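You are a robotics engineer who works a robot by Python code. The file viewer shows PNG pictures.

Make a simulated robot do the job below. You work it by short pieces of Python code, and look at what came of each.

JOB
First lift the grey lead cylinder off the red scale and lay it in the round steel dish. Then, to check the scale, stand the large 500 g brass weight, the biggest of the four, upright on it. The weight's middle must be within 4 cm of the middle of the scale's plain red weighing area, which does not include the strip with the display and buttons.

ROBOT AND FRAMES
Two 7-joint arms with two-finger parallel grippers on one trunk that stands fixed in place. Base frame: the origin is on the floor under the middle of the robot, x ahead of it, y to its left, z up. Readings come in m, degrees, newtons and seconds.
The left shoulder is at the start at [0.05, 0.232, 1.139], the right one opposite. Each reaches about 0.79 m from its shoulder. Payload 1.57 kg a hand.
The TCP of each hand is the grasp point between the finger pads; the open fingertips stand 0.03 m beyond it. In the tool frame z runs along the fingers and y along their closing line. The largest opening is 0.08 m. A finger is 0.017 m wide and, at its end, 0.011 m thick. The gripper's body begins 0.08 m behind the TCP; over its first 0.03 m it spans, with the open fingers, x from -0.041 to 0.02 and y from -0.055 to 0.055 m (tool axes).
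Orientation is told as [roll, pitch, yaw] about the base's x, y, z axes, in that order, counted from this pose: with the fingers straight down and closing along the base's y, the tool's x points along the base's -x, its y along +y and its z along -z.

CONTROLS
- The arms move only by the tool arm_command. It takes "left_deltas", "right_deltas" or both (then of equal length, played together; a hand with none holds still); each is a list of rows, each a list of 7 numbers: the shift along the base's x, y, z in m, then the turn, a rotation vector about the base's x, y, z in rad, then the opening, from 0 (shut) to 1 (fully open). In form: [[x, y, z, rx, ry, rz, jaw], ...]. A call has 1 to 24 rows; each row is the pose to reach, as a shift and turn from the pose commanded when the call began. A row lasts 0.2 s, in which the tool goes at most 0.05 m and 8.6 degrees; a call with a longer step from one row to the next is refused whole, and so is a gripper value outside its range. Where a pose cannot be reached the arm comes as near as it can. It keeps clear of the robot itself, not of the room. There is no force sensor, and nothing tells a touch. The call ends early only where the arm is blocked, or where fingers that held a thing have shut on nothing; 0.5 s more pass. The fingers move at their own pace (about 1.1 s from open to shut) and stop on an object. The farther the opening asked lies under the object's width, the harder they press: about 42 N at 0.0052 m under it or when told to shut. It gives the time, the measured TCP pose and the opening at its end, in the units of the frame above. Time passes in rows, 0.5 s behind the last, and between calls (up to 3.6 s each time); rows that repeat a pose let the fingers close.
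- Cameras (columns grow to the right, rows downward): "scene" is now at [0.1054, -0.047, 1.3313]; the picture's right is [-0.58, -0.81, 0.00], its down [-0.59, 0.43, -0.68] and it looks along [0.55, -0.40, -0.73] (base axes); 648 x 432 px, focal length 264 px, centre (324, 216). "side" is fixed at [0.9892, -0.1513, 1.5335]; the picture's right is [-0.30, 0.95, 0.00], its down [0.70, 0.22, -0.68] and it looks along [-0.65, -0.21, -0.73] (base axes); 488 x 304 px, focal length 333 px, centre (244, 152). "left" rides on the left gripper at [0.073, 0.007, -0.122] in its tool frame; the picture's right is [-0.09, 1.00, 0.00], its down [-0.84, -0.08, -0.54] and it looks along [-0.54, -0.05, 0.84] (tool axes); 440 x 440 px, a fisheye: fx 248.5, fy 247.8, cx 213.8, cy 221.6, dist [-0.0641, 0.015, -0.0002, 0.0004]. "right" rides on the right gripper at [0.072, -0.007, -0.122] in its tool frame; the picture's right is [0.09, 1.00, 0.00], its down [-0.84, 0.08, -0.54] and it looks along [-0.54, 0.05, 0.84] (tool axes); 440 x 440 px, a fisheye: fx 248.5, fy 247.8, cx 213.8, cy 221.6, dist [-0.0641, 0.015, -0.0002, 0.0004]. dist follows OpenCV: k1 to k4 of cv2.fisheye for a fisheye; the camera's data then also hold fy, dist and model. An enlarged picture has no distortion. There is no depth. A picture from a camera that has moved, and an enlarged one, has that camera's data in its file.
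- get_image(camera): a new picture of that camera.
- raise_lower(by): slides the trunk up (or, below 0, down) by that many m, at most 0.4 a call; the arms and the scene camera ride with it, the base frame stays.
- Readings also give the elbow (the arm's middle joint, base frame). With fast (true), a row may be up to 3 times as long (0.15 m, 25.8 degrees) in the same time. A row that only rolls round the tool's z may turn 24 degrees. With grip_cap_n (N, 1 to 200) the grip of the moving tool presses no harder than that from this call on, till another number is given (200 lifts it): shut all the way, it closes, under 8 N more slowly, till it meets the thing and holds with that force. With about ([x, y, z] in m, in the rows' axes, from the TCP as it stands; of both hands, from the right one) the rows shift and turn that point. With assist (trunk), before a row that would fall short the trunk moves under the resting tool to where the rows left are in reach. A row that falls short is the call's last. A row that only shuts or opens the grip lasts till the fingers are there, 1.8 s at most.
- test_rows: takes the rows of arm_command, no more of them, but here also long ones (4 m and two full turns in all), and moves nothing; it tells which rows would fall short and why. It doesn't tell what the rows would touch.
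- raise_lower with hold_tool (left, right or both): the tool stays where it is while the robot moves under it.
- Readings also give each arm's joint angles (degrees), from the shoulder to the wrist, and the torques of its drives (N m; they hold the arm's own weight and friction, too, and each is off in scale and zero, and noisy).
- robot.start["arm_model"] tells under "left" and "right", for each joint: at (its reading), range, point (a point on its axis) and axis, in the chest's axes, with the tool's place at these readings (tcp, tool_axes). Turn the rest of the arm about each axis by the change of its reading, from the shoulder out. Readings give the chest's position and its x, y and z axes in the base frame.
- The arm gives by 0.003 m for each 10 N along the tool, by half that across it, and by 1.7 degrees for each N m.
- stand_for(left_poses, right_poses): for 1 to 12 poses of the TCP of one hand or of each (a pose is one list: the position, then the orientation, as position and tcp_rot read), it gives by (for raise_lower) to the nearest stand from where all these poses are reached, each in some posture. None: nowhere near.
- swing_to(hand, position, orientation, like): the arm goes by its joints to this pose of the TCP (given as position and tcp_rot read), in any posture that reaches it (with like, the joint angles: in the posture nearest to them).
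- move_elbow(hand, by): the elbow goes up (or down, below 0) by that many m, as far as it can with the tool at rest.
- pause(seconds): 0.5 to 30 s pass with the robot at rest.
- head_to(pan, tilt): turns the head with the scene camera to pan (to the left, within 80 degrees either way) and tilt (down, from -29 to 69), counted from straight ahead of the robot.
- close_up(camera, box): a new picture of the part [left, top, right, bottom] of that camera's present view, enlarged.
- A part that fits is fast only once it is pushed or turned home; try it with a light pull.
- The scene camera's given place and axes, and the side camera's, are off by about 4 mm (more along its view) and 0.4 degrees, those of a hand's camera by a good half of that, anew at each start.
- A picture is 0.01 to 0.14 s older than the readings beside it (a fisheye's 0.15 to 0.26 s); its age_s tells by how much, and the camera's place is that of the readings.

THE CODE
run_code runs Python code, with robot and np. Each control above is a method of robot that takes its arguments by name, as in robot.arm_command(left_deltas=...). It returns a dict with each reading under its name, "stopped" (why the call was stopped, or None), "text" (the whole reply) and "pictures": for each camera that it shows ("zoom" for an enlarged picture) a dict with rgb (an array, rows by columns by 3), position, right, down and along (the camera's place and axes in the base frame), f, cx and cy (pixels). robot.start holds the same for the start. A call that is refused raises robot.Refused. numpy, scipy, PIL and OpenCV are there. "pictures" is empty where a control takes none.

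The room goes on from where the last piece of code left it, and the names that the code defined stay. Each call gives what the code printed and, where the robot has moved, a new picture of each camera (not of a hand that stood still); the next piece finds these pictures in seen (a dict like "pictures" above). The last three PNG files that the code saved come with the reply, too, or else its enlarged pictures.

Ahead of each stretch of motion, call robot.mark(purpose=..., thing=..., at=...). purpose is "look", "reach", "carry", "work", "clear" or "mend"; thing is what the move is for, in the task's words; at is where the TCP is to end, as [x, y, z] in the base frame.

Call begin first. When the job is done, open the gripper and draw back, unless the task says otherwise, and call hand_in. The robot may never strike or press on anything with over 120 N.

Request:
begin()

```text
The code runs in /workdir/runs/start0.
time_s: 0.0
left_position: [0.4048, -0.0724, 1.0835]
left_tcp_rot: [0.0, 0.0, 0.1]
left_finger_gap: 0.0798
left_joint angles: [112.3, -2.7, -88.4, 72.2, -68.8, 97.1, -103.3]
left_joint torques: [11.57, 1.62, 3.67, -1.51, 0.19, -0.08, -0.09]
left_elbow: [0.3216, 0.1976, 1.2514]
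right_position: [0.2439, -0.331, 1.079]
right_tcp_rot: [0.0, 0.0, 0.0]
right_finger_gap: 0.0801
right_joint angles: [24.7, 109.1, 4.9, 133.8, -55.9, 98.5, -137.0]
right_joint torques: [2.67, 6.01, 3.53, -2.46, -0.06, 0.01, 0.03]
right_elbow: [0.0273, -0.5103, 1.2391]
trunk travel left (down, up): [-0.307, 0.135]
chest position: [0.0001, -0.0001, 1.139]
chest axes: [[1.0, 0.0, 0.0], [0.0, 1.0, 0.0], [0.0, 0.0, 1.0]]
head pan, tilt: [-35.7, 47.0]
at 0 s; pictures: scene, right, left, side
```

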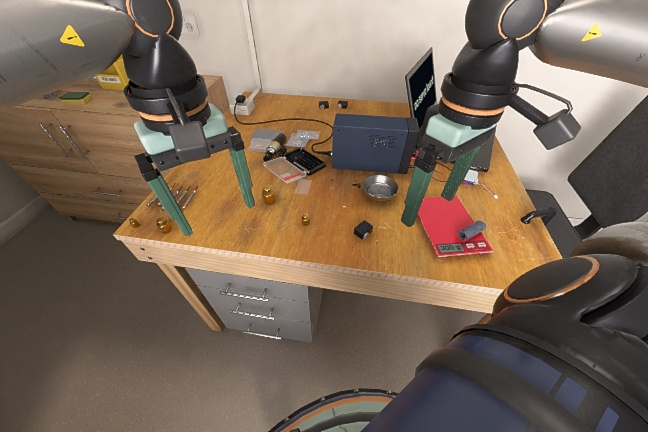

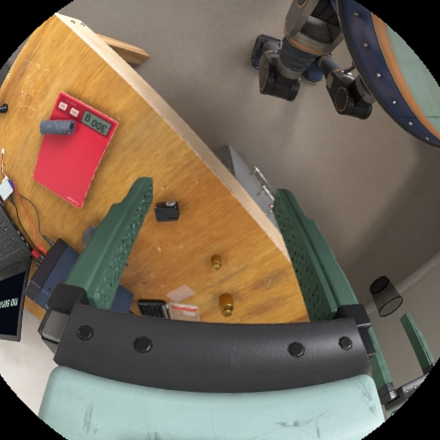

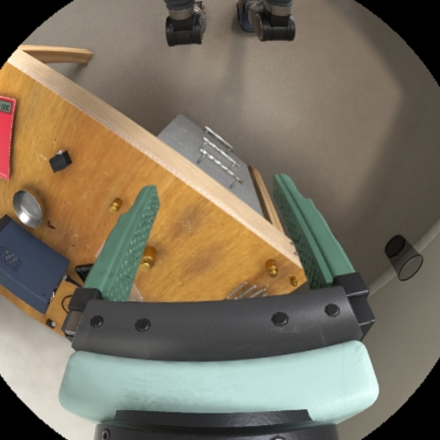

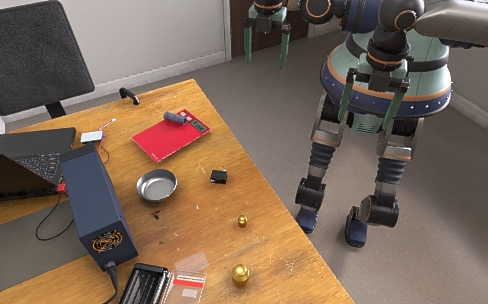

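```python
import numpy as np, cv2, json
from PIL import Image
S=robot.start
print(S.keys())
for k,p in S['pictures'].items():
    print(k,{a:(b if a!='rgb' else b.shape) for a,b in p.items()})
print(S['arm_model'])
z1=robot.close_up(camera='scene',box=[400,180,520,270])
z2=robot.close_up(camera='side',box=[120,95,230,175])
z3=robot.close_up(camera='right',box=[20,80,140,210])
for z in (z1,z2,z3):
    print({a:(b if a!='rgb' else b.shape) for a,b in z['pictures']['zoom'].items()})
```

```text
dict_keys(['stopped', 'text', 'time_s', 'left_position', 'left_tcp_rot', 'left_finger_gap', 'left_joint angles', 'left_joint torques', 'left_elbow', 'right_position', 'right_tcp_rot', 'right_finger_gap', 'right_joint angles', 'right_joint torques', 'right_elbow', 'trunk travel left (down, up)', 'chest position', 'chest axes', 'head pan, tilt', 'pictures', 'arm_model'])
scene {'position': array([ 0.1054, -0.047 ,  1.3313]), 'right': array([-0.5836, -0.8121,  0.    ]), 'down': array([-0.5936,  0.4266, -0.6824]), 'along': array([ 0.5542, -0.3983, -0.7309]), 'f': 263.7, 'cx': 324.0, 'cy': 216.0, 'age_s': 0.05, 'rgb': (432, 648, 3)}
right {'position': array([ 0.1716, -0.338 ,  1.202 ]), 'right': array([-0.0938,  0.9956,  0.0012]), 'down': array([0.8374, 0.0782, 0.5409]), 'along': array([ 0.5385,  0.0518, -0.8411]), 'f': 248.5, 'cx': 213.8, 'cy': 221.6, 'fy': 247.8, 'dist': array([-0.0641,  0.015 , -0.0002,  0.0004]), 'model': 'fisheye', 'age_s': 0.26, 'rgb': (440, 440, 3)}
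left {'position': array([ 0.3329, -0.0658,  1.2042]), 'right': array([ 0.0913,  0.9958, -0.0016]), 'down': array([ 0.8377, -0.0759,  0.5409]), 'along': array([ 0.5385, -0.0508, -0.8411]), 'f': 248.5, 'cx': 213.8, 'cy': 221.6, 'fy': 247.8, 'dist': array([-0.0641,  0.015 , -0.0002,  0.0004]), 'model': 'fisheye', 'age_s': 0.227, 'rgb': (440, 440, 3)}
side {'position': array([ 0.9892, -0.1513,  1.5335]), 'right': array([-0.3033,  0.9529,  0.    ]), 'down': array([ 0.697 ,  0.2219, -0.6818]), 'along': array([-0.6497, -0.2068, -0.7315]), 'f': 332.6, 'cx': 244.0, 'cy': 152.0, 'age_s': 0.042, 'rgb': (304, 488, 3)}
{'left': {'at': [112.33, -2.7, -88.39, 72.21, -68.81, 97.05, -103.34], 'range': [[-66.0, 170.0], [-23.0, 147.0], [-147.0, 147.0], [2.0, 144.0], [-164.0, 164.0], [-115.0, 115.0], [-172.0, 172.0]], 'point': [[0.05, 0.1677, 0.0], [0.05, 0.2321, 0.0], [0.1316, 0.2279, 0.0335], [0.321, 0.1983, 0.1119], [0.36, 0.1154, 0.1304], [0.4047, -0.0716, 0.1544], [0.4047, -0.0716, 0.0994]], 'axis': [[0.0, -1.0, 0.0], [-0.3799, 0.0, 0.925], [-0.924, 0.0471, -0.3795], [0.3786, -0.0281, -0.9251], [-0.2307, 0.9651, -0.1237], [0.9726, 0.2325, 0.0001], [-0.0004, 0.0009, 1.0]], 'slides': [False, False, False, False, False, False, False], 'tcp': [0.4048, -0.0718, -0.0556], 'tool_axes': [[-1.0, -0.0019, -0.0004], [-0.0019, 1.0, -0.0009], [0.0004, -0.0009, -1.0]]}, 'right': {'at': [24.74, 109.13, 4.89, 133.79, -55.93, 98.5, -137.04], 'range': [[-66.0, 170.0], [-23.0, 147.0], [-147.0, 147.0], [2.0, 144.0], [-164.0, 164.0], [-115.0, 115.0], [-172.0, 172.0]], 'point': [[0.05, -0.1677, 0.0], [0.05, -0.2321, 0.0], [0.0379, -0.3156, 0.0263], [0.027, -0.5098, 0.0975], [0.1031, -0.4616, 0.122], [0.2434, -0.3309, 0.1507], [0.2434, -0.3309, 0.0957]], 'axis': [[0.0, -1.0, 0.0], [-0.9082, 0.0, -0.4186], [-0.1372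, -0.9448, 0.2976], [-0.4715, 0.3265, 0.8192], [0.7238, 0.6739, 0.148], [-0.6814, 0.7319, 0.0], [0.0001, 0.0001, -1.0]], 'slides': [False, False, False, False, False, False, False], 'tcp': [0.2434, -0.3309, -0.0593], 'tool_axes': [[-1.0, 0.0, -0.0001], [0.0, 1.0, 0.0001], [0.0001, 0.0001, -1.0]]}}
{'position': array([ 0.1054, -0.047 ,  1.3313]), 'right': array([-0.5836, -0.8121,  0.    ]), 'down': array([-0.5936,  0.4266, -0.6824]), 'along': array([ 0.5542, -0.3983, -0.7309]), 'f': 1265.9, 'cx': -328.8, 'cy': 172.8, 'age_s': 0.05, 'rgb': (432, 648, 3)}
{'position': array([ 0.9892, -0.1513,  1.5335]), 'right': array([-0.3033,  0.9529,  0.    ]), 'down': array([ 0.697 ,  0.2219, -0.6818]), 'along': array([-0.6497, -0.2068, -0.7315]), 'f': 1263.9, 'cx': 506.2, 'cy': 216.6, 'age_s': 0.042, 'rgb': (304, 488, 3)}
{'position': array([ 0.1716, -0.338 ,  1.202 ]), 'right': array([-0.0938,  0.9956,  0.0012]), 'down': array([0.8374, 0.0782, 0.5409]), 'along': array([ 0.5385,  0.0518, -0.8411]), 'f': 440.4, 'cx': 575.4, 'cy': 441.4, 'age_s': 0.26, 'rgb': (440, 440, 3)}
at 0 s; pictures: 002_zoom.png, 003_zoom.png, 004_zoom.png
```

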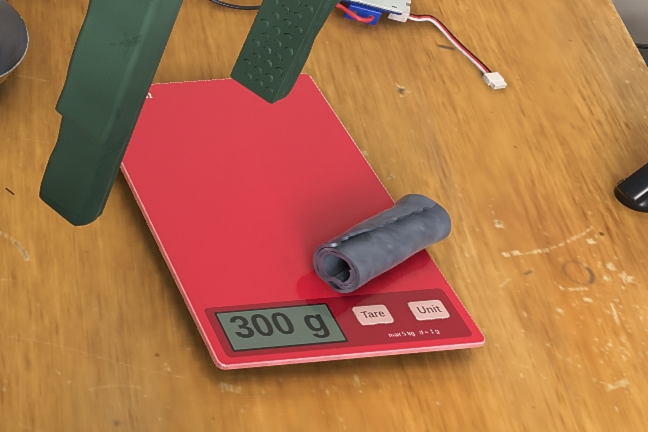

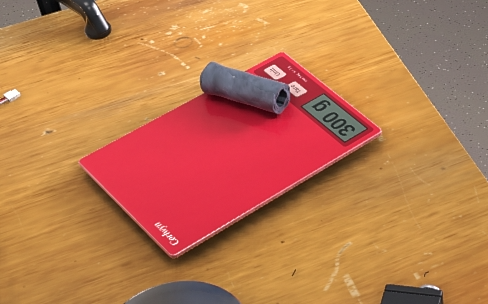

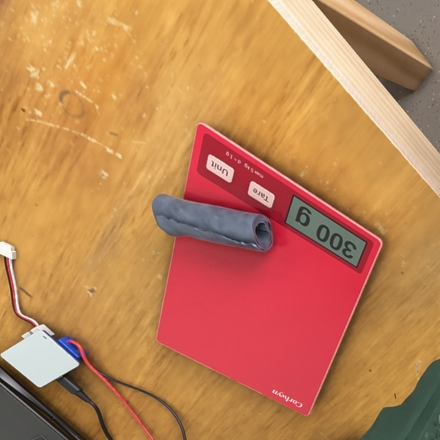

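```python
Z1,Z2,Z3=[z['pictures']['zoom'] for z in (z1,z2,z3)]
def ray(p,u,v):
    if p.get('model')=='fisheye':
        K=np.array([[p['f'],0,p['cx']],[0,p['fy'],p['cy']],[0,0,1.]])
        x,y=cv2.fisheye.undistortPoints(np.array([[[u,v]]],float),K,np.array(p['dist'],float))[0,0]
    else:
        x=(u-p['cx'])/p['f']; y=(v-p['cy'])/p['f']
    d=x*np.array(p['right'])+y*np.array(p['down'])+np.array(p['along'])
    return np.array(p['position']),d/np.linalg.norm(d)
def tri(*obs):
    A=np.zeros((3,3));b=np.zeros(3);rs=[]
    for p,u,v in obs:
        o,d=ray(p,u,v);M=np.eye(3)-np.outer(d,d);A+=M;b+=M@o;rs.append((o,M))
    X=np.linalg.solve(A,b)
    return X.round(4),[round(float(np.linalg.norm(M@(X-o))),4) for o,M in rs]
def onz(p,u,v,z):
    o,d=ray(p,u,v);return (o+d*(z-o[2])/d[2]).round(4)
def proj(p,X):
    X=np.atleast_2d(np.array(X,float))-p['position']
    c=np.stack([X@p['right'],X@p['down'],X@p['along']],1)
    if p.get('model')=='fisheye':
        K=np.array([[p['f'],0,p['cx']],[0,p['fy'],p['cy']],[0,0,1.]])
        return cv2.fisheye.projectPoints(c[:,None,:].copy(),np.zeros(3),np.zeros(3),K,np.array(p['dist'],float))[0][:,0]
    return np.stack([p['cx']+p['f']*c[:,0]/c[:,2],p['cy']+p['f']*c[:,1]/c[:,2]],1)
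print('front-left',tri((Z1,219,365),(Z2,383,131),(Z3,382,240)))
print('front-right',tri((Z1,485,340),(Z2,281,52),(Z3,199,123)))
print('back-right',tri((Z1,308,74),(Z2,79,161),(Z3,157,341)))
print('back-left',tri((Z2,172,256),(Z3,308,415)))
print('cyl near end',tri((Z1,335,269),(Z2,283,100),(Z3,263,234)))
print('cyl far end',tri((Z1,430,217),(Z2,208,77),(Z3,161,214)))
z4=robot.close_up(camera='scene',box=[115,165,325,255])
z5=robot.close_up(camera='side',box=[125,160,285,300])
z6=robot.close_up(camera='scene',box=[250,160,410,250])
Z4,Z5,Z6=[z['pictures']['zoom'] for z in (z4,z5,z6)]
```

```text
front-left (array([ 0.2479, -0.5028,  0.7737]), [0.002, 0.0024, 0.0013])
front-right (array([ 0.1751, -0.6339,  0.7727]), [0.0014, 0.0022, 0.0019])
back-right (array([ 0.3613, -0.7383,  0.7738]), [0.0033, 0.003, 0.0041])
back-left (array([ 0.4371, -0.608 ,  0.7756]), [0.0015, 0.0015])
cyl near end (array([ 0.2491, -0.5972,  0.7863]), [0.0025, 0.0033, 0.0032])
cyl far end (array([ 0.2407, -0.6754,  0.7865]), [0.0027, 0.004, 0.0048])
at 0 s; pictures: 005_zoom.png, 006_zoom.png, 007_zoom.png
```

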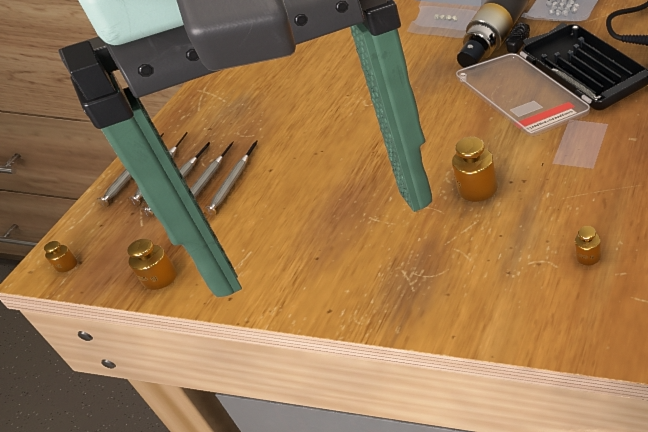

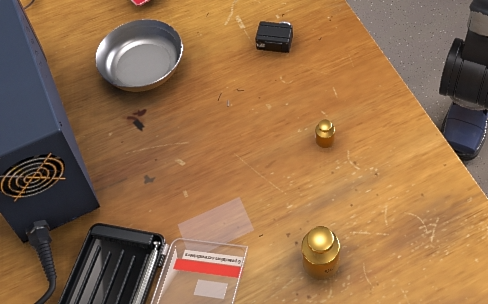

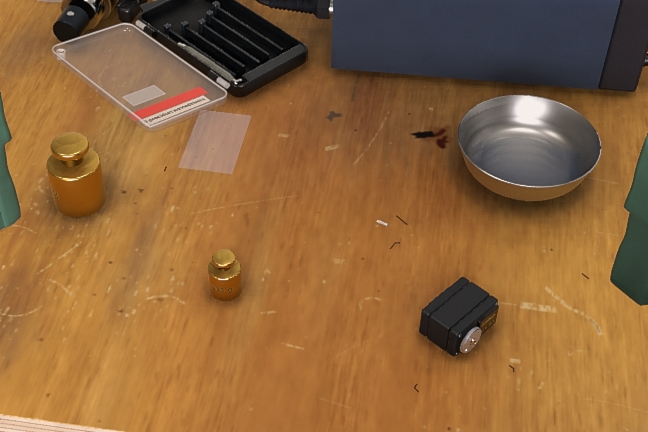

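```python
def cu(cam,box):
    return robot.close_up(camera=cam,box=box)['pictures']['zoom']
W1=cu('scene',[245,180,293,212]);W2=cu('side',[216,258,268,292]);W3=cu('right',[206,284,246,324]);W4=cu('left',[125,237,167,279]);W5=cu('scene',[125,208,179,244]); W6=cu('left',[255,250,305,300])
def mont(ps,name,cols=2):
    ims=[p['rgb'] if isinstance(p,dict) else p for p in ps]
    h=max(i.shape[0] for i in ims);w=max(i.shape[1] for i in ims)
    rows=(len(ims)+cols-1)//cols
    M=np.zeros((h*rows,w*cols,3),np.uint8)
    for k,i in enumerate(ims):
        r,c=divmod(k,cols);M[r*h:r*h+i.shape[0],c*w:c*w+i.shape[1]]=i
    Image.fromarray(M).save(name);print(name,'cell',w,h)
mont([W1,W2],'a.png');mont([W3,W4],'b.png');mont([W5,W6],'c.png')
for w in (W1,W2,W3,W4,W5,W6):print(w['f'],w['cx'],w['cy'])
```

```text
a.png cell 648 432
b.png cell 440 440
c.png cell 648 440
3560.4 1066.5 486.0
2973.8 261.9 -947.8
1641.4 132.7 -359.0
1641.4 693.5 -37.0
3164.8 2388.0 96.0
1641.4 -251.6 -162.8
at 0 s; pictures: a.png, b.png, c.png
```

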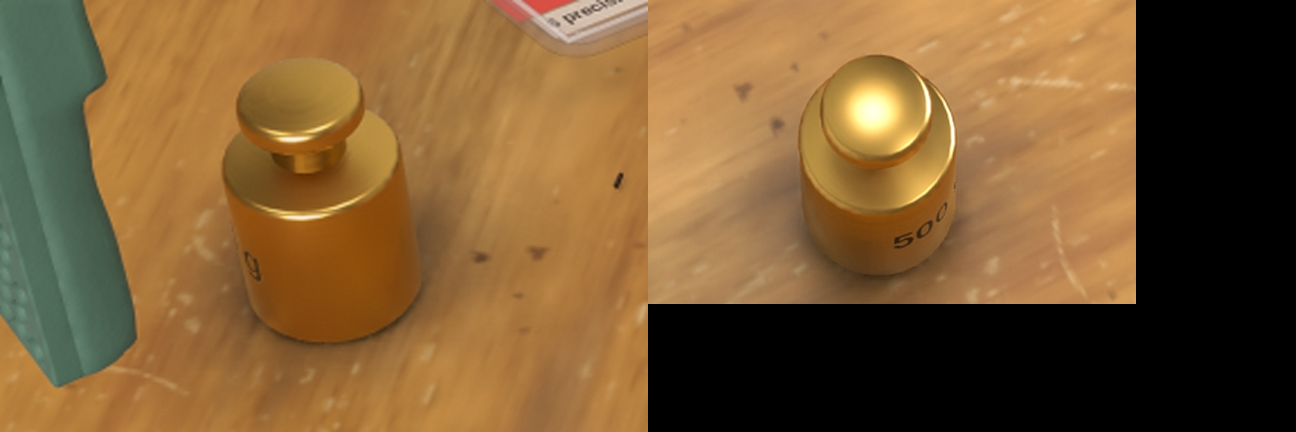

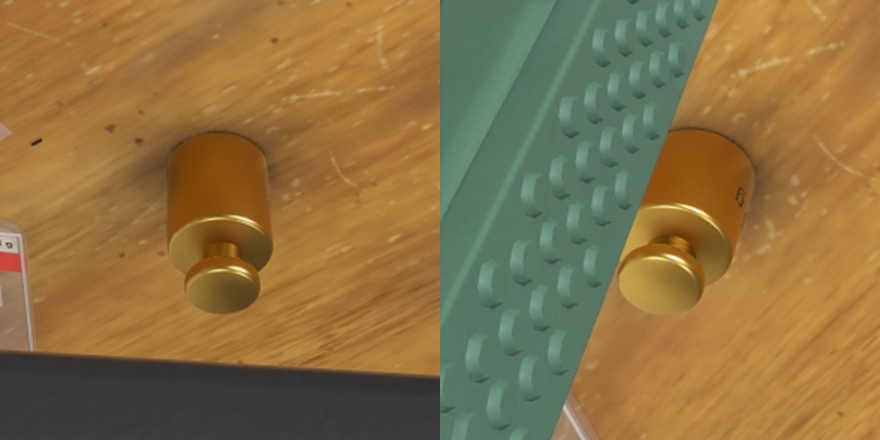

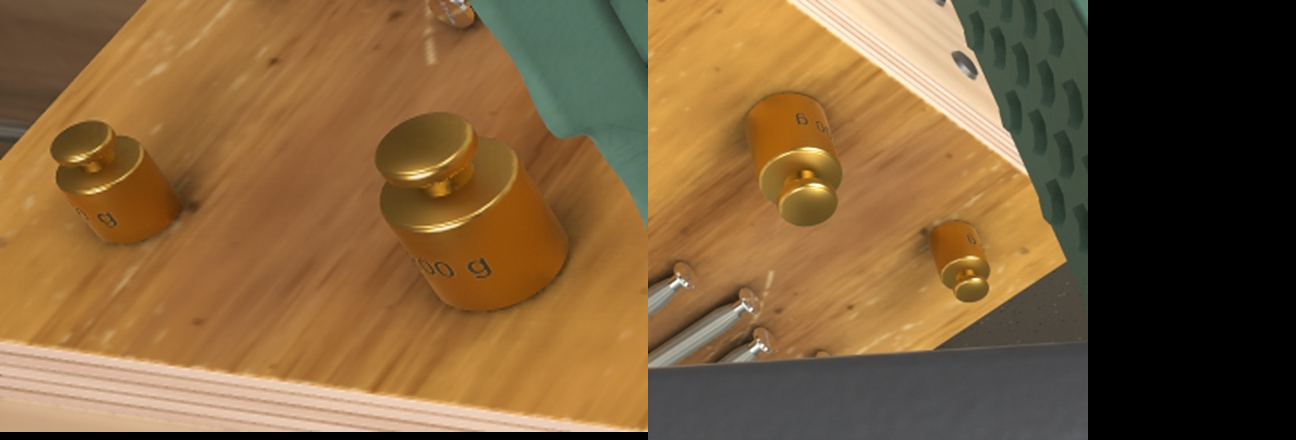

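```python
print('knob top',tri((W1,299,97),(W2,876-648,106),(W3,223,289),(W4,661-440,284)))
print('body top',tri((W1,312,160),(W2,877-648,139),(W3,221,249)))
print('bottom',tri((W1,333,281),(W2,879-648,204),(W3,217,165)))
X=tri((W1,312,160),(W2,877-648,139),(W3,221,249))[0]
for w,px in((W1,180),(W2,157),(W3,105)):
    print(px/w['f']*((X-w['position'])@w['along']))
# table marks
print('speck',tri((W1,618,180),(W3,37,142)))
print('spot',tri((W1,481,257),(W2,777-648,125),(W3,139,141)))
print('spot',tri((W1,538,253),(W2,743-648,91),(W3,110,129)))
D1=cu('scene',[352,168,408,206]);D2=cu('side',[127,165,187,205]);D3=cu('left',[2,182,56,236])
mont([D1,D2,D3],'a.png')
```

```text
knob top (array([ 0.6936, -0.2551,  0.8163]), [0.0049, 0.0018, 0.0053, 0.0037])
body top (array([ 0.6945, -0.2556,  0.7995]), [0.0057, 0.0027, 0.0044])
bottom (array([ 0.6954, -0.2552,  0.7605]), [0.0051, 0.0026, 0.0036])
0.04035678564206269
0.03959352421480934
0.03994226611429268
speck (array([ 0.6756, -0.3261,  0.7714]), [0.0035, 0.0035])
spot (array([ 0.6834, -0.2876,  0.7603]), [0.0054, 0.0026, 0.0042])
spot (array([ 0.6774, -0.2994,  0.7601]), [0.0055, 0.0026, 0.0044])
a.png cell 648 440
at 0 s; pictures: a.png
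```

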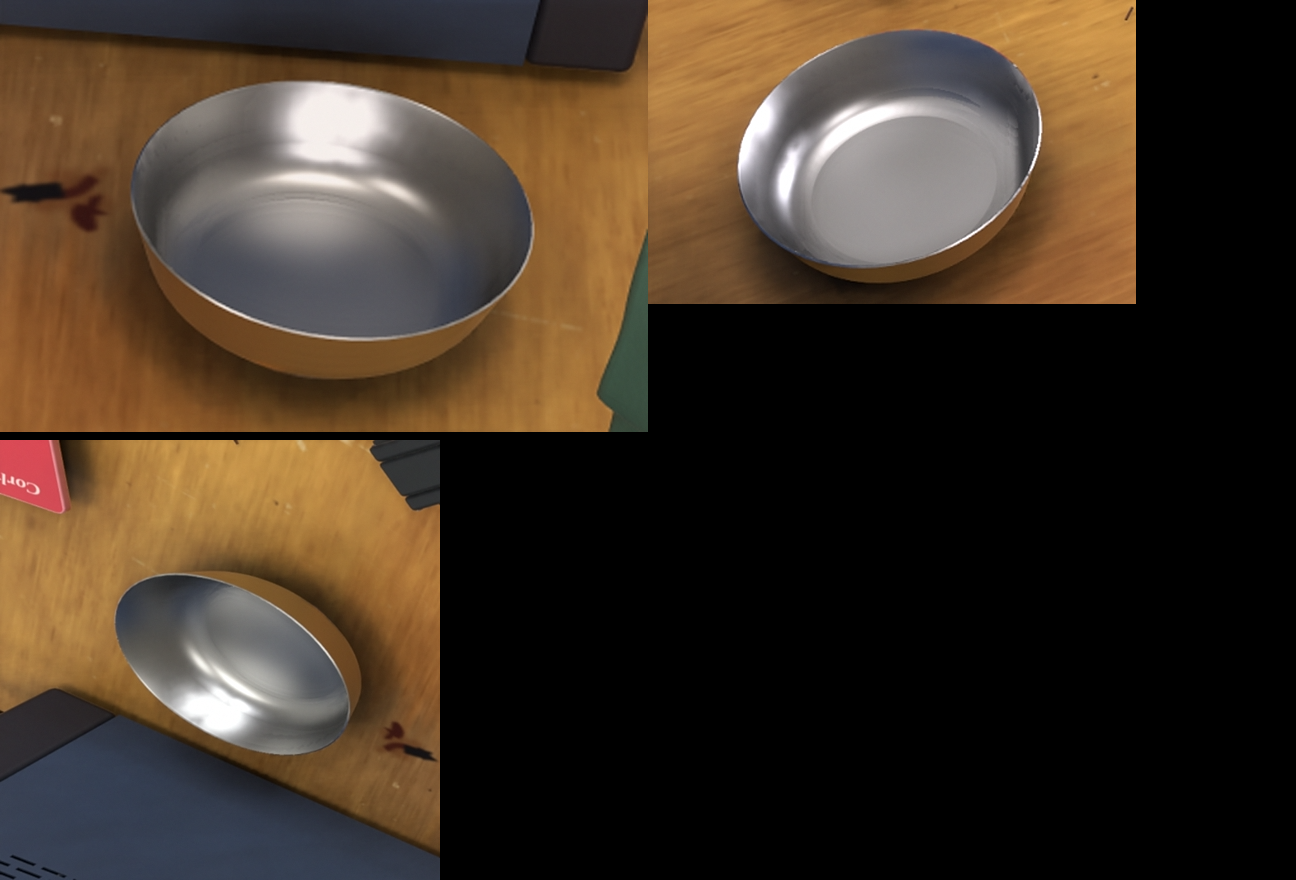

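```python
from scipy.optimize import least_squares
rim1=[(131,195),(150,141),(200,102),(300,81),(400,94),(480,134),(533,228),(510,290),(450,325),(360,339),(260,322),(180,280),(145,237)]
rim2=[(u-648,v) for u,v in [(738,168),(756,113),(810,62),(860,38),(920,30),(985,45),(1030,85),(1042,130),(1020,190),(960,242),(900,263),(850,267),(790,253),(752,216)]]
rim3=[(u,v-440) for u,v in [(115,625),(130,588),(175,573),(240,588),(300,625),(340,675),(349,715),(330,745),(290,754),(230,742),(170,708),(128,663)]]
def res(x):
    r=[]
    for p,pts in ((D1,rim1),(D2,rim2),(D3,rim3)):
        for u,v in pts:
            o,d=ray(p,u,v);q=o+d*(x[2]-o[2])/d[2];r.append(np.hypot(q[0]-x[0],q[1]-x[1])-x[3])
    return np.array(r)
s=least_squares(res,[.55,-.55,.79,.055]);print(s.x,res(s.x).round(4))
print(tri((D1,87,212),(D3,393,731-440)))
# ortho views
X0,X1,Y0,Y1,RES=0.05,0.85,-0.9,-0.1,0.0008
gx=np.arange(X1,X0,-RES);gy=np.arange(Y1,Y0,-RES)
GX,GY=np.meshgrid(gx,gy,indexing='ij')
def ortho(ps,z):
    P=np.stack([GX.ravel(),GY.ravel(),np.full(GX.size,z)],1)
    out=np.zeros(GX.shape+(3,),np.uint8)
    for p in ps:
        uv=proj(p,P).astype(np.float32);h,w=p['rgb'].shape[:2]
        mx=uv[:,0].reshape(GX.shape);my=uv[:,1].reshape(GX.shape)
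        im=cv2.remap(p['rgb'],mx-.5,my-.5,cv2.INTER_LINEAR)
        m=(mx>2)&(mx<w-2)&(my>2)&(my<h-2)&(((P-p['position'])@p['along']).reshape(GX.shape)>0)
        out[m]=im[m]
    return out
def tiles(cam,l,t,r,b,w,h):
    return [cu(cam,[x,y,x+w,y+h]) for x in range(l,r-w+1,int(w*.8)) for y in range(t,b-h+1,int(h*.8))]
T={'scene':tiles('scene',230,140,600,310,120,80),'side':tiles('side',60,70,360,304,110,70),'right':tiles('right',5,30,300,340,90,90),'left':tiles('left',0,60,250,310,90,90)}
O={k:ortho(v,0.76) for k,v in T.items()}
for k in ('scene','side','right'):Image.fromarray(O[k]).save('o_'+k+'.png')
```

```text
[ 0.51902903 -0.55962037  0.78828007  0.05475125] [-0.003  -0.0023 -0.0007  0.0015  0.0041  0.005   0.0035  0.0028  0.0005
 -0.0016 -0.0032 -0.0034 -0.0039 -0.001  -0.0012 -0.0014 -0.0002  0.0003
  0.0009  0.0016  0.0021  0.0016  0.001   0.0002  0.0002  0.0005 -0.0009
 -0.0032 -0.0028 -0.001   0.      0.0014  0.0023  0.0032  0.0029  0.0008
 -0.0013 -0.0027 -0.0029]
(array([ 0.5922, -0.5439,  0.7419]), [0.0015, 0.0015])
at 0 s; pictures: o_scene.png, o_side.png, o_right.png
```

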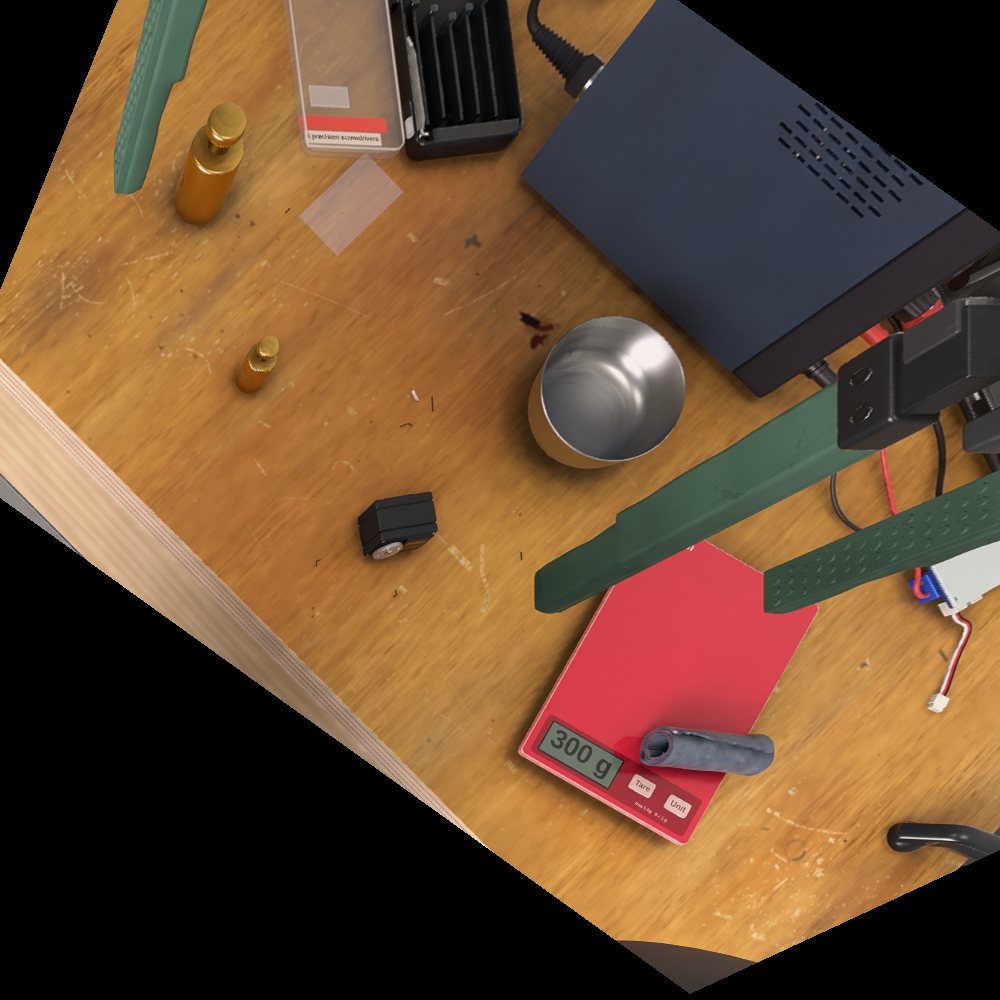

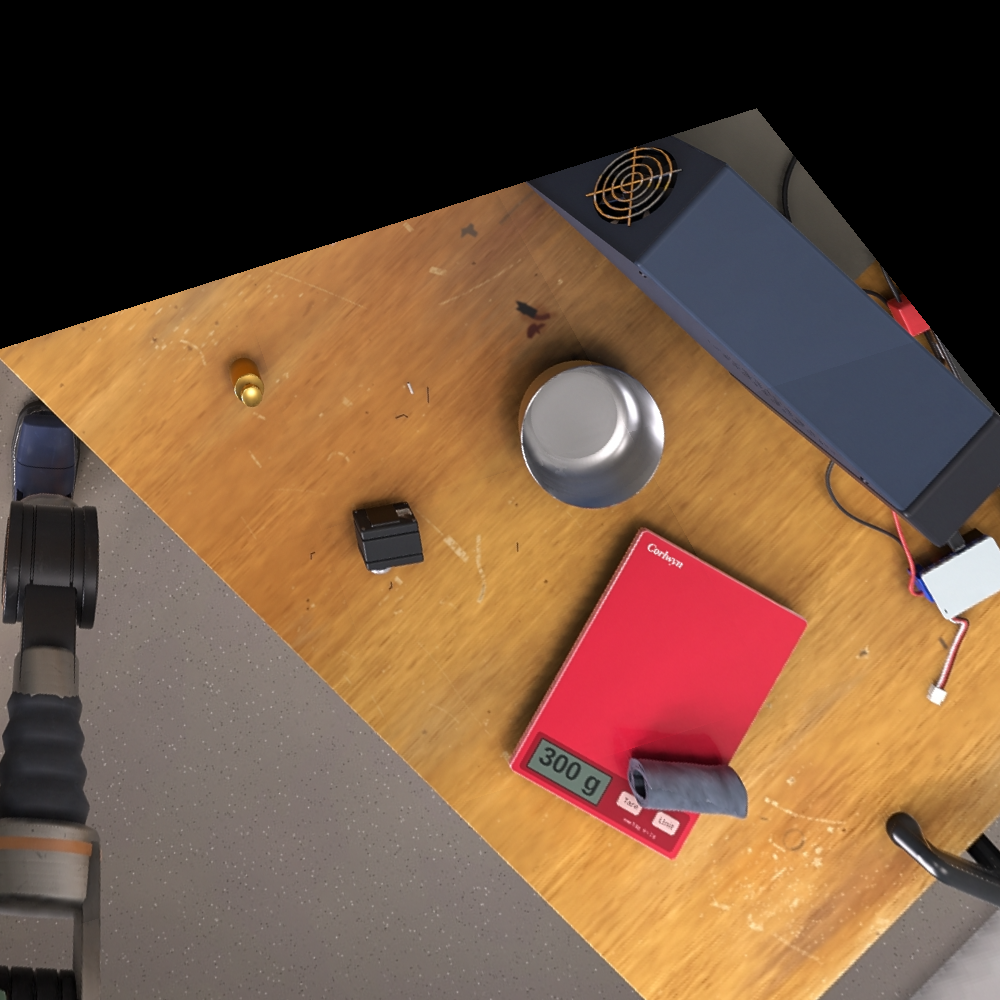

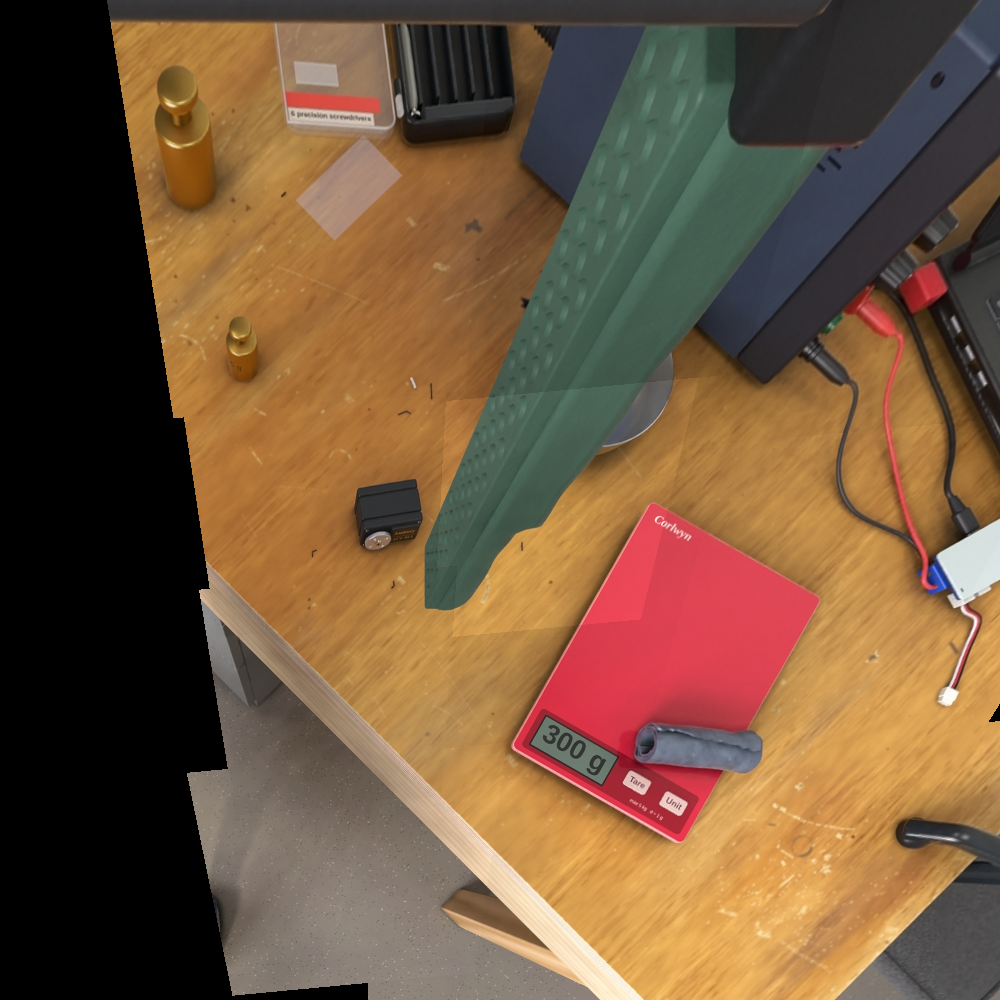

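```python
from scipy.spatial.transform import Rotation as Rot
T['side']+= [cu('side',[x,234,x+110,304]) for x in (150,236)]
O['side']=ortho(T['side'],0.76)
def hp(im):
    g=cv2.cvtColor(im,cv2.COLOR_RGB2GRAY).astype(np.float32)
    return cv2.GaussianBlur(g,(0,0),1.2)-cv2.GaussianBlur(g,(0,0),7)
def wood(im):
    h=cv2.cvtColor(cv2.medianBlur(im,11),cv2.COLOR_RGB2HSV)
    return (h[...,0]>8)&(h[...,0]<25)&(h[...,1]>100)&(h[...,2]>80)
H={k:hp(v) for k,v in O.items()};Wd={k:wood(v) for k,v in O.items()}
cams=['scene','side','right','left'];M=[]
a_=24;s_=24
for i,a in enumerate(cams):
  for b in cams[i+1:]:
    n=0
    for r in range(50,950,25):
      for c in range(50,950,25):
        if Wd[a][r-a_-8:r+a_+8,c-a_-8:c+a_+8].mean()<.99: continue
        m=cv2.matchTemplate(H[b][r-a_-s_:r+a_+s_+1,c-a_-s_:c+a_+s_+1],H[a][r-a_:r+a_+1,c-a_:c+a_+1],cv2.TM_CCOEFF_NORMED)
        _,mx,_,(u,v)=cv2.minMaxLoc(m)
        if mx<.75 or u in(0,2*s_) or v in (0,2*s_):continue
        du=(m[v,u-1]-m[v,u+1])/(2*(m[v,u-1]-2*mx+m[v,u+1]));dv=(m[v-1,u]-m[v+1,u])/(2*(m[v-1,u]-2*mx+m[v+1,u]))
        r2=r+v-s_+dv;c2=c+u-s_+du
        if Wd[b][int(r2)-a_:int(r2)+a_,int(c2)-a_:int(c2)+a_].mean()<.99: continue
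        M.append((a,b,np.array([X1-r*RES,Y1-c*RES,.76]),np.array([X1-r2*RES,Y1-c2*RES,.76])));n+=1
    print(a,b,n)
P0={k:np.array(S['pictures'][k]['position']) for k in cams}
sig={'scene':(.004,.4),'side':(.004,.4),'right':(.0023,.23),'left':(.0023,.23)}
def cor(x,k):
    i=cams.index(k)*6;return x[i:i+3],Rot.from_rotvec(x[i+3:i+6]).as_matrix()
def resb(x,full=True):
    C={k:cor(x,k) for k in cams};r=[]
    for a,b,pa,pb in M:
        q=[]
        for k,p in((a,pa),(b,pb)):
            o=P0[k]+C[k][0];d=C[k][1]@(p-P0[k]);q.append(o+d*(x[-1]-o[2])/d[2])
        r+=list((q[0]-q[1])[:2]/.0006)
    if full:
        for i,k in enumerate(cams):
            r+=list(x[i*6:i*6+3]/sig[k][0])+list(x[i*6+3:i*6+6]/np.radians(sig[k][1]))
    return np.array(r)
sb=least_squares(resb,np.r_[np.zeros(24),.76],loss='soft_l1',f_scale=2,x_scale=.003)
xb=sb.x;print('table',xb[-1],'rms',np.median(np.abs(resb(xb,False)))*.0006, 'sd',np.sqrt(np.linalg.inv(sb.jac.T@sb.jac)[-1,-1]))
for i,k in enumerate(cams):print(k,(xb[i*6:i*6+3]*1000).round(1),np.degrees(xb[i*6+3:i*6+6]).round(2))
def fix(p,k):
    t,R=cor(xb,k);q=dict(p);q['position']=p['position']+t
    for a in('right','down','along'):q[a]=R@p[a]
    return q
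A1,A2,A3=fix(Z1,'scene'),fix(Z2,'side'),fix(Z3,'right')
print('front-left',tri((A1,219,365),(A2,383,131),(A3,382,240)))
print('front-right',tri((A1,485,340),(A2,281,52),(A3,199,123)))
print('back-right',tri((A1,308,74),(A2,79,161),(A3,157,341)))
print('back-left',tri((A2,172,256),(A3,308,415)))
print('tare',tri((A1,372,315),(A2,296,89),(A3,262,194)))
print('unit',tri((A1,429,310),(A2,275,72),(A3,220,169)))
print('cyl near end',tri((A1,335,269),(A2,283,100),(A3,263,234)))
print('cyl far end',tri((A1,430,217),(A2,208,77),(A3,161,214)))
B1,B2,B3,B4=fix(W1,'scene'),fix(W2,'side'),fix(W3,'right'),fix(W4,'left')
print('knob top',tri((B1,299,97),(B2,876-648,106),(B3,223,289),(B4,661-440,284)))
print('body top',tri((B1,312,160),(B2,877-648,139),(B3,221,249)))
print('bottom',tri((B1,333,281),(B2,879-648,204),(B3,217,165)))
E=(fix(D1,'scene'),fix(D2,'side'),fix(D3,'left'))
def res(x):
    r=[]
    for p,pts in zip(E,(rim1,rim2,rim3)):
        for u,v in pts:
            o,d=ray(p,u,v);q=o+d*(x[2]-o[2])/d[2];r.append(np.hypot(q[0]-x[0],q[1]-x[1])-x[3])
    return np.array(r)
s=least_squares(res,[.55,-.55,.79,.055]);print(s.x,res(s.x).std())
C1=cu('scene',[450,214,498,246]);C2=cu('side',[155,104,197,130]);C3=cu('right',[35,105,81,151])
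mont([C1,C2,C3],'a.png')
```

```text
scene side 267
scene right 215
scene left 226
side right 236
side left 226
right left 174
table 0.7736506966875051 rms 0.0001487419747942531 sd 0.00492346626449504
scene [8.3 2.1 0.6] [-0.33 -0.02 -0.02]
side [-16.8  -0.6  -6.4] [-0.3   0.05 -0.05]
right [ 3.5  2.6 -3. ] [-0.19 -0.03  0.06]
left [-2.7 -3.3  7.6] [-0.11 -0.23 -0.08]
front-left (array([ 0.2507, -0.4951,  0.7897]), [0.0011, 0.0002, 0.0012])
front-right (array([ 0.1804, -0.622 ,  0.7897]), [0.0003, 0.0003, 0.0005])
back-right (array([ 0.3611, -0.724 ,  0.7903]), [0.0005, 0.0003, 0.0002])
back-left (array([ 0.4323, -0.5994,  0.7889]), [0.0006, 0.0006])
tare (array([ 0.2242, -0.5873,  0.7907]), [0.0004, 0.0003, 0.0005])
unit (array([ 0.2089, -0.6149,  0.791 ]), [0.0002, 0.0, 0.0002])
cyl near end (array([ 0.252 , -0.5865,  0.8024]), [0.0003, 0.0009, 0.0006])
cyl far end (array([ 0.2439, -0.6625,  0.8029]), [0.0006, 0.0014, 0.0016])
knob top (array([ 0.6851, -0.255 ,  0.8293]), [0.0005, 0.0002, 0.0005, 0.0003])
body top (array([ 0.6855, -0.255 ,  0.8116]), [0.0002, 0.0001, 0.0001])
bottom (array([ 0.6863, -0.2548,  0.7736]), [0.0008, 0.0002, 0.0007])
[ 0.51490403 -0.5502222   0.80693798  0.05349306] 0.0004735285883747884
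a.png cell 648 440
at 0 s; pictures: a.png
```

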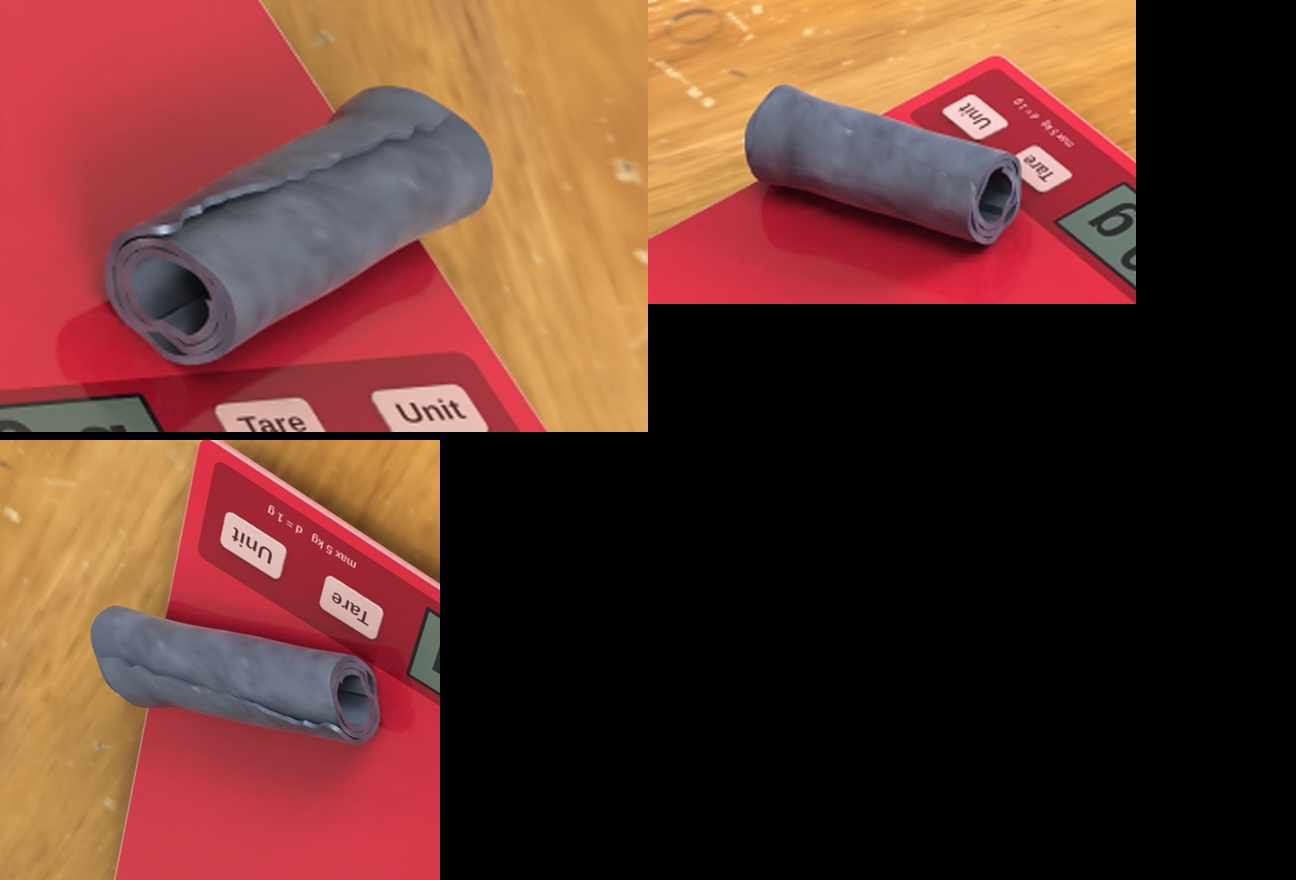

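```python
r=resb(xb,False).reshape(-1,2)*.0006
print(np.percentile(np.linalg.norm(r,axis=1),[50,75,90,95,99]))
Mall=M;M=[m for m,e in zip(Mall,np.linalg.norm(r,axis=1)) if e<.001];print(len(M),len(Mall))
AX={k:np.array([S['pictures'][k][a] for a in('right','down','along')]) for k in cams}
def resb(x,full=True):
    C={k:cor(x,k) for k in cams};r=[]
    sc=np.mean([P0[k][2]+C[k][0][2] for k in cams])-x[-1]
    for a,b,pa,pb in M:
        q=[]
        for k,p in((a,pa),(b,pb)):
            o=P0[k]+C[k][0];d=C[k][1]@(p-P0[k]);q.append(o+d*(x[-1]-o[2])/d[2])
        r+=list((q[0]-q[1])[:2]/.0006*.557/sc)
    if full:
        for i,k in enumerate(cams):
            r+=list(AX[k]@x[i*6:i*6+3]/sig[k][0]/np.array([.7,.7,1.3]))+list(x[i*6+3:i*6+6]/np.radians(sig[k][1]*.7))
    return np.array(r)
sb=least_squares(resb,np.r_[np.zeros(24),.76],x_scale=.003)
xb=sb.x;print('table',xb[-1],'rms',np.median(np.abs(resb(xb,False)))*.0006, 'sd',np.sqrt(np.linalg.inv(sb.jac.T@sb.jac)[-1,-1]))
for i,k in enumerate(cams):print(k,(AX[k]@xb[i*6:i*6+3]*1000).round(1),np.degrees(xb[i*6+3:i*6+6]).round(2))
def report():
    global E
    A1,A2,A3=fix(Z1,'scene'),fix(Z2,'side'),fix(Z3,'right')
    print('front-left',tri((A1,219,365),(A2,383,131),(A3,382,240)))
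    print('front-right',tri((A1,485,340),(A2,281,52),(A3,199,123)))
    print('back-right',tri((A1,308,74),(A2,79,161),(A3,157,341)))
    print('back-left',tri((A2,172,256),(A3,308,415)))
    print('tare',tri((A1,372,315),(A2,296,89),(A3,262,194)))
    print('unit',tri((A1,429,310),(A2,275,72),(A3,220,169)))
    A1,A2,A3=fix(C1,'scene'),fix(C2,'side'),fix(C3,'right')
    print('cyl near end',tri((A1,170,296),(A2,995-648,198),(A3,355,699-440)))
    print('cyl far end',tri((A1,428,150),(A2,772-648,134),(A3,118,655-440)))
    B1,B2,B3,B4=fix(W1,'scene'),fix(W2,'side'),fix(W3,'right'),fix(W4,'left')
    print('knob top',tri((B1,299,97),(B2,876-648,106),(B3,223,289),(B4,661-440,284)))
    print('body top',tri((B1,312,160),(B2,877-648,139),(B3,221,249)))
    print('bottom',tri((B1,333,281),(B2,879-648,204),(B3,217,165)))
    E=(fix(D1,'scene'),fix(D2,'side'),fix(D3,'left'))
    s=least_squares(res,[.55,-.55,.79,.055]);print('dish',s.x,res(s.x).std())
report()
G1=cu('scene',[320,100,440,180]);G2=cu('side',[20,135,220,280]);G3=cu('scene',[390,100,590,235])
mont([G1,G2,G3],'a.png')
```

```text
[0.00024335 0.00037089 0.00052846 0.00072526 0.00164027]
1299 1344
table 0.762028023960283 rms 0.00014414087537216078 sd 0.002264478610005622
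scene [-6.3 -1.  -1. ] [-0.32 -0.04  0.03]
side [ 1.  -0.3  2. ] [-0.28  0.06 -0.02]
right [-0.8 -2.3  4.7] [-0.18 -0.04  0.11]
left [-0.9  1.3 -6. ] [-0.1  -0.23 -0.04]
front-left (array([ 0.2497, -0.5018,  0.7785]), [0.0011, 0.0003, 0.0012])
front-right (array([ 0.1779, -0.6315,  0.7785]), [0.0003, 0.0003, 0.0005])
back-right (array([ 0.3627, -0.7357,  0.7791]), [0.0005, 0.0003, 0.0002])
back-left (array([ 0.4353, -0.6083,  0.7776]), [0.0006, 0.0006])
tare (array([ 0.2227, -0.5961,  0.7795]), [0.0004, 0.0003, 0.0005])
unit (array([ 0.2071, -0.6242,  0.7798]), [0.0002, 0.0, 0.0002])
cyl near end (array([ 0.2505, -0.5961,  0.7916]), [0.0003, 0.0001, 0.0003])
cyl far end (array([ 0.2434, -0.6719,  0.7918]), [0.0004, 0.0013, 0.0011])
knob top (array([ 0.6936, -0.2561,  0.8189]), [0.0006, 0.0002, 0.0005, 0.0003])
body top (array([ 0.694 , -0.2561,  0.8008]), [0.0002, 0.0001, 0.0001])
bottom (array([ 0.6948, -0.2559,  0.762 ]), [0.0008, 0.0001, 0.0008])
dish [ 0.51980208 -0.55797748  0.79606824  0.05467451] 0.0004893665785378566
a.png cell 648 432
at 0 s; pictures: a.png
```

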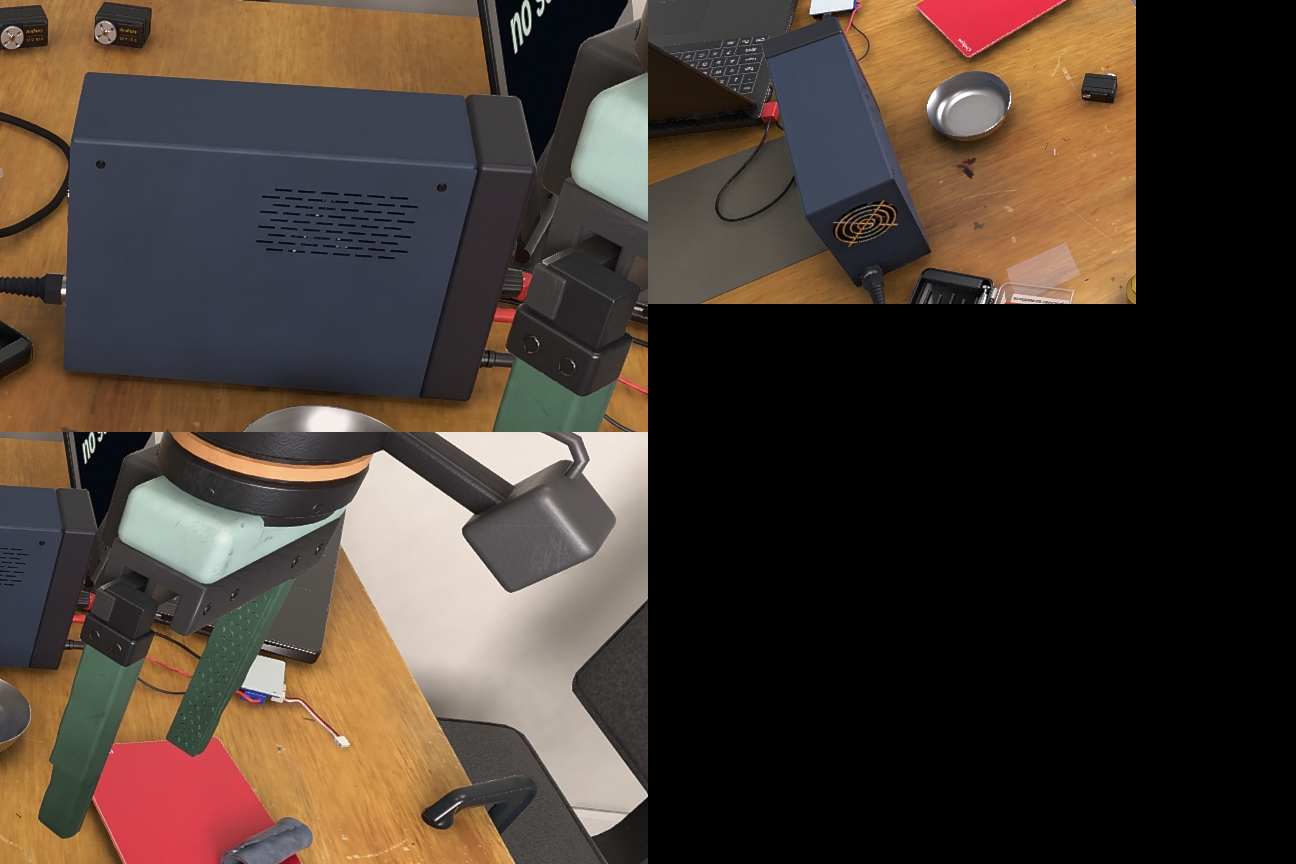

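```python
from scipy.spatial.transform import Slerp
R0=np.diag([-1.,1,-1])
def RR(rpy): return Rot.from_euler('xyz',rpy,degrees=True)
def tz(rpy): return RR(rpy).apply([0,0,-1.])
cmd={'p':np.array(S['right_position']),'R':RR(S['right_tcp_rot']),'g':1.0}
def row(p,R,g): return [float(v) for v in list(np.array(p)-cmd['p'])+list((R*cmd['R'].inv()).as_rotvec())+[g]]
cyl=np.array([.247,-.634,.7917]);oC=[0,-15,-95.4]
gC=cyl-.0225*tz(oC)
oD=[0,-15,-42];dish=np.array([.5198,-.558,.779]);gD=dish-.0225*tz(oD)
oW=[0,-30,-3];wt=np.array([.694,-.256,.788]);gW=wt-.013*tz(oW)
oS=[0,-30,-40];gS=np.array([.326,-.6304,.8045])-.013*tz(oS)
up=np.array([0,0,1.])
seq=[(gC-.07*tz(oC),oC),(gC,oC),(gC+.08*up,oC),(gD+.08*up,oD),(gD,oD),(gD-.09*tz(oD),oD),(gW-.09*tz(oW),oW),(gW,oW),(gW+.09*up,oW),(gS+.07*up,oS),(gS,oS),(gS-.12*tz(oS),oS)]
for p,o in seq:print(p.round(4),o)
t=robot.test_rows(right_deltas=[row(p,RR(o),.6) for p,o in seq]);print(t['text'])
print(robot.stand_for(right_poses=[list(map(float,p))+o for p,o in seq])['text'])
A1,A2=fix(G1,'scene'),fix(G2,'side')
print('psu top corner',tri((A1,72,139),(A2,890-648,179)),'bottom',tri((A1,66,369),(A2,930-648,251)),'other',tri((A1,533,168),(A2,841-648,17)))
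```

```text
[ 0.2493 -0.6102  0.881 ] [0, -15, -95.4]
[ 0.2475 -0.6282  0.8134] [0, -15, -95.4]
[ 0.2475 -0.6282  0.8934] [0, -15, -95.4]
[ 0.5155 -0.5541  0.8807] [0, -15, -42]
[ 0.5155 -0.5541  0.8007] [0, -15, -42]
[ 0.4982 -0.5385  0.8877] [0, -15, -42]
[ 0.6426 -0.2533  0.8772] [0, -30, -3]
[ 0.6875 -0.2557  0.7993] [0, -30, -3]
[ 0.6875 -0.2557  0.8893] [0, -30, -3]
[ 0.321  -0.6262  0.8858] [0, -30, -40]
[ 0.321  -0.6262  0.8158] [0, -30, -40]
[ 0.2751 -0.5877  0.9197] [0, -30, -40]
every row is in reach
by: -0.1
psu top corner (array([ 0.7138, -0.5143,  0.928 ]), [0.0005, 0.0005]) bottom (array([ 0.7115, -0.5136,  0.7675]), [0.0004, 0.0004]) other (array([ 0.5334, -0.6962,  0.9313]), [0.002, 0.002])
at 0 s; pictures: scene, side
```

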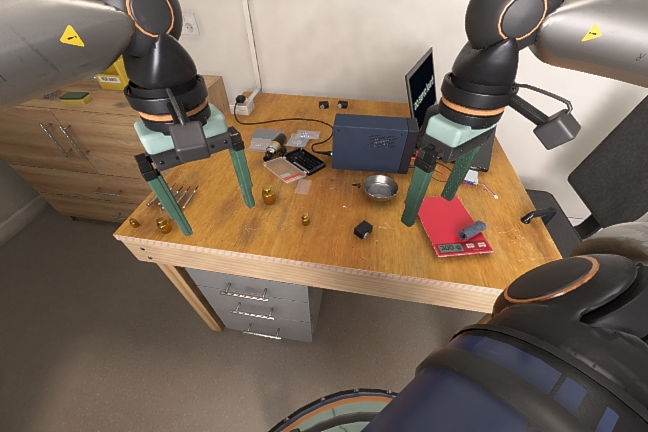

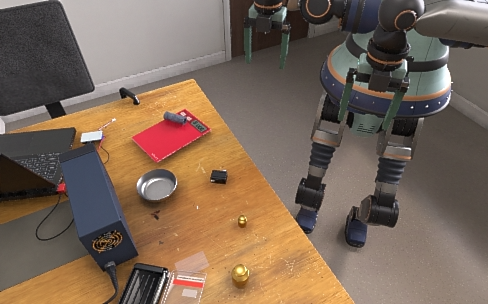

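```python
for e in (.01,.02,.03):
    sq=[(gC,oC),(gD+e*np.array([.82,-.57,0]),oD),(gD+.1*up,oD),(gW+[e,0,0],oW)]
    print(e,robot.test_rows(right_deltas=[row(p,RR(o),.6) for p,o in sq])['text'])
from math import comb
def ease(t): return .5-.5*np.cos(np.pi*np.clip(t,0,1))
def plan(ctrl,o,g,n,rot=(0,1),jaw=(0,1)):
    P=np.array([cmd['p']]+[np.array(c,float) for c in ctrl]);k=len(P)-1
    u=np.linspace(0,1,400);B=sum(comb(k,i)*(u**i*(1-u)**(k-i))[:,None]*P[i] for i in range(k+1))
    L=np.r_[0,np.cumsum(np.linalg.norm(np.diff(B,axis=0),axis=1))]+u*1e-9
    R1=RR(o) if not isinstance(o,Rot) else o
    sl=Slerp([0,1],Rot.concatenate([cmd['R'],R1]));out=[]
    for j in range(1,n+1):
        t=j/n;s=ease(t)*L[-1]
        p=np.array([np.interp(s,L,B[:,a]) for a in range(3)])
        out.append((p,sl(float(ease((t-rot[0])/(rot[1]-rot[0])))),cmd['g']+(g-cmd['g'])*float(np.clip((t-jaw[0])/(jaw[1]-jaw[0]),0,1))))
    return out
def check(path):
    q=[(cmd['p'],cmd['R'],0)]+path
    print('max step',max(np.linalg.norm(a[0]-b[0]) for a,b in zip(q,q[1:])),max(np.degrees((a[1]*b[1].inv()).magnitude()) for a,b in zip(q,q[1:])))
    t=robot.test_rows(right_deltas=[row(*w) for w in path])['text'];print(t);return 'every row is in reach' in t
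def go(path,**kw):
    global last
    last=robot.arm_command(right_deltas=[row(*w) for w in path],**kw)
    cmd['p'],cmd['R'],cmd['g']=path[-1]
    print('stopped',last['stopped']);print('cmd',cmd['p'].round(4),cmd['R'].as_euler('xyz',degrees=True).round(1))
    print({k:v for k,v in last.items() if k.startswith('right') or k in('time_s','chest position')})
    return last
pre=gC-.06*tz(oC)
path=plan([pre-.12*tz(oC),pre],oC,.6,20,jaw=(.3,.8));check(path)
```

```text
0.01 every row is in reach
0.02 every row is in reach
0.03 every row is in reach
max step 0.02829469723211673 7.531452728704768
every row is in reach
at 0 s; pictures: scene, side
```

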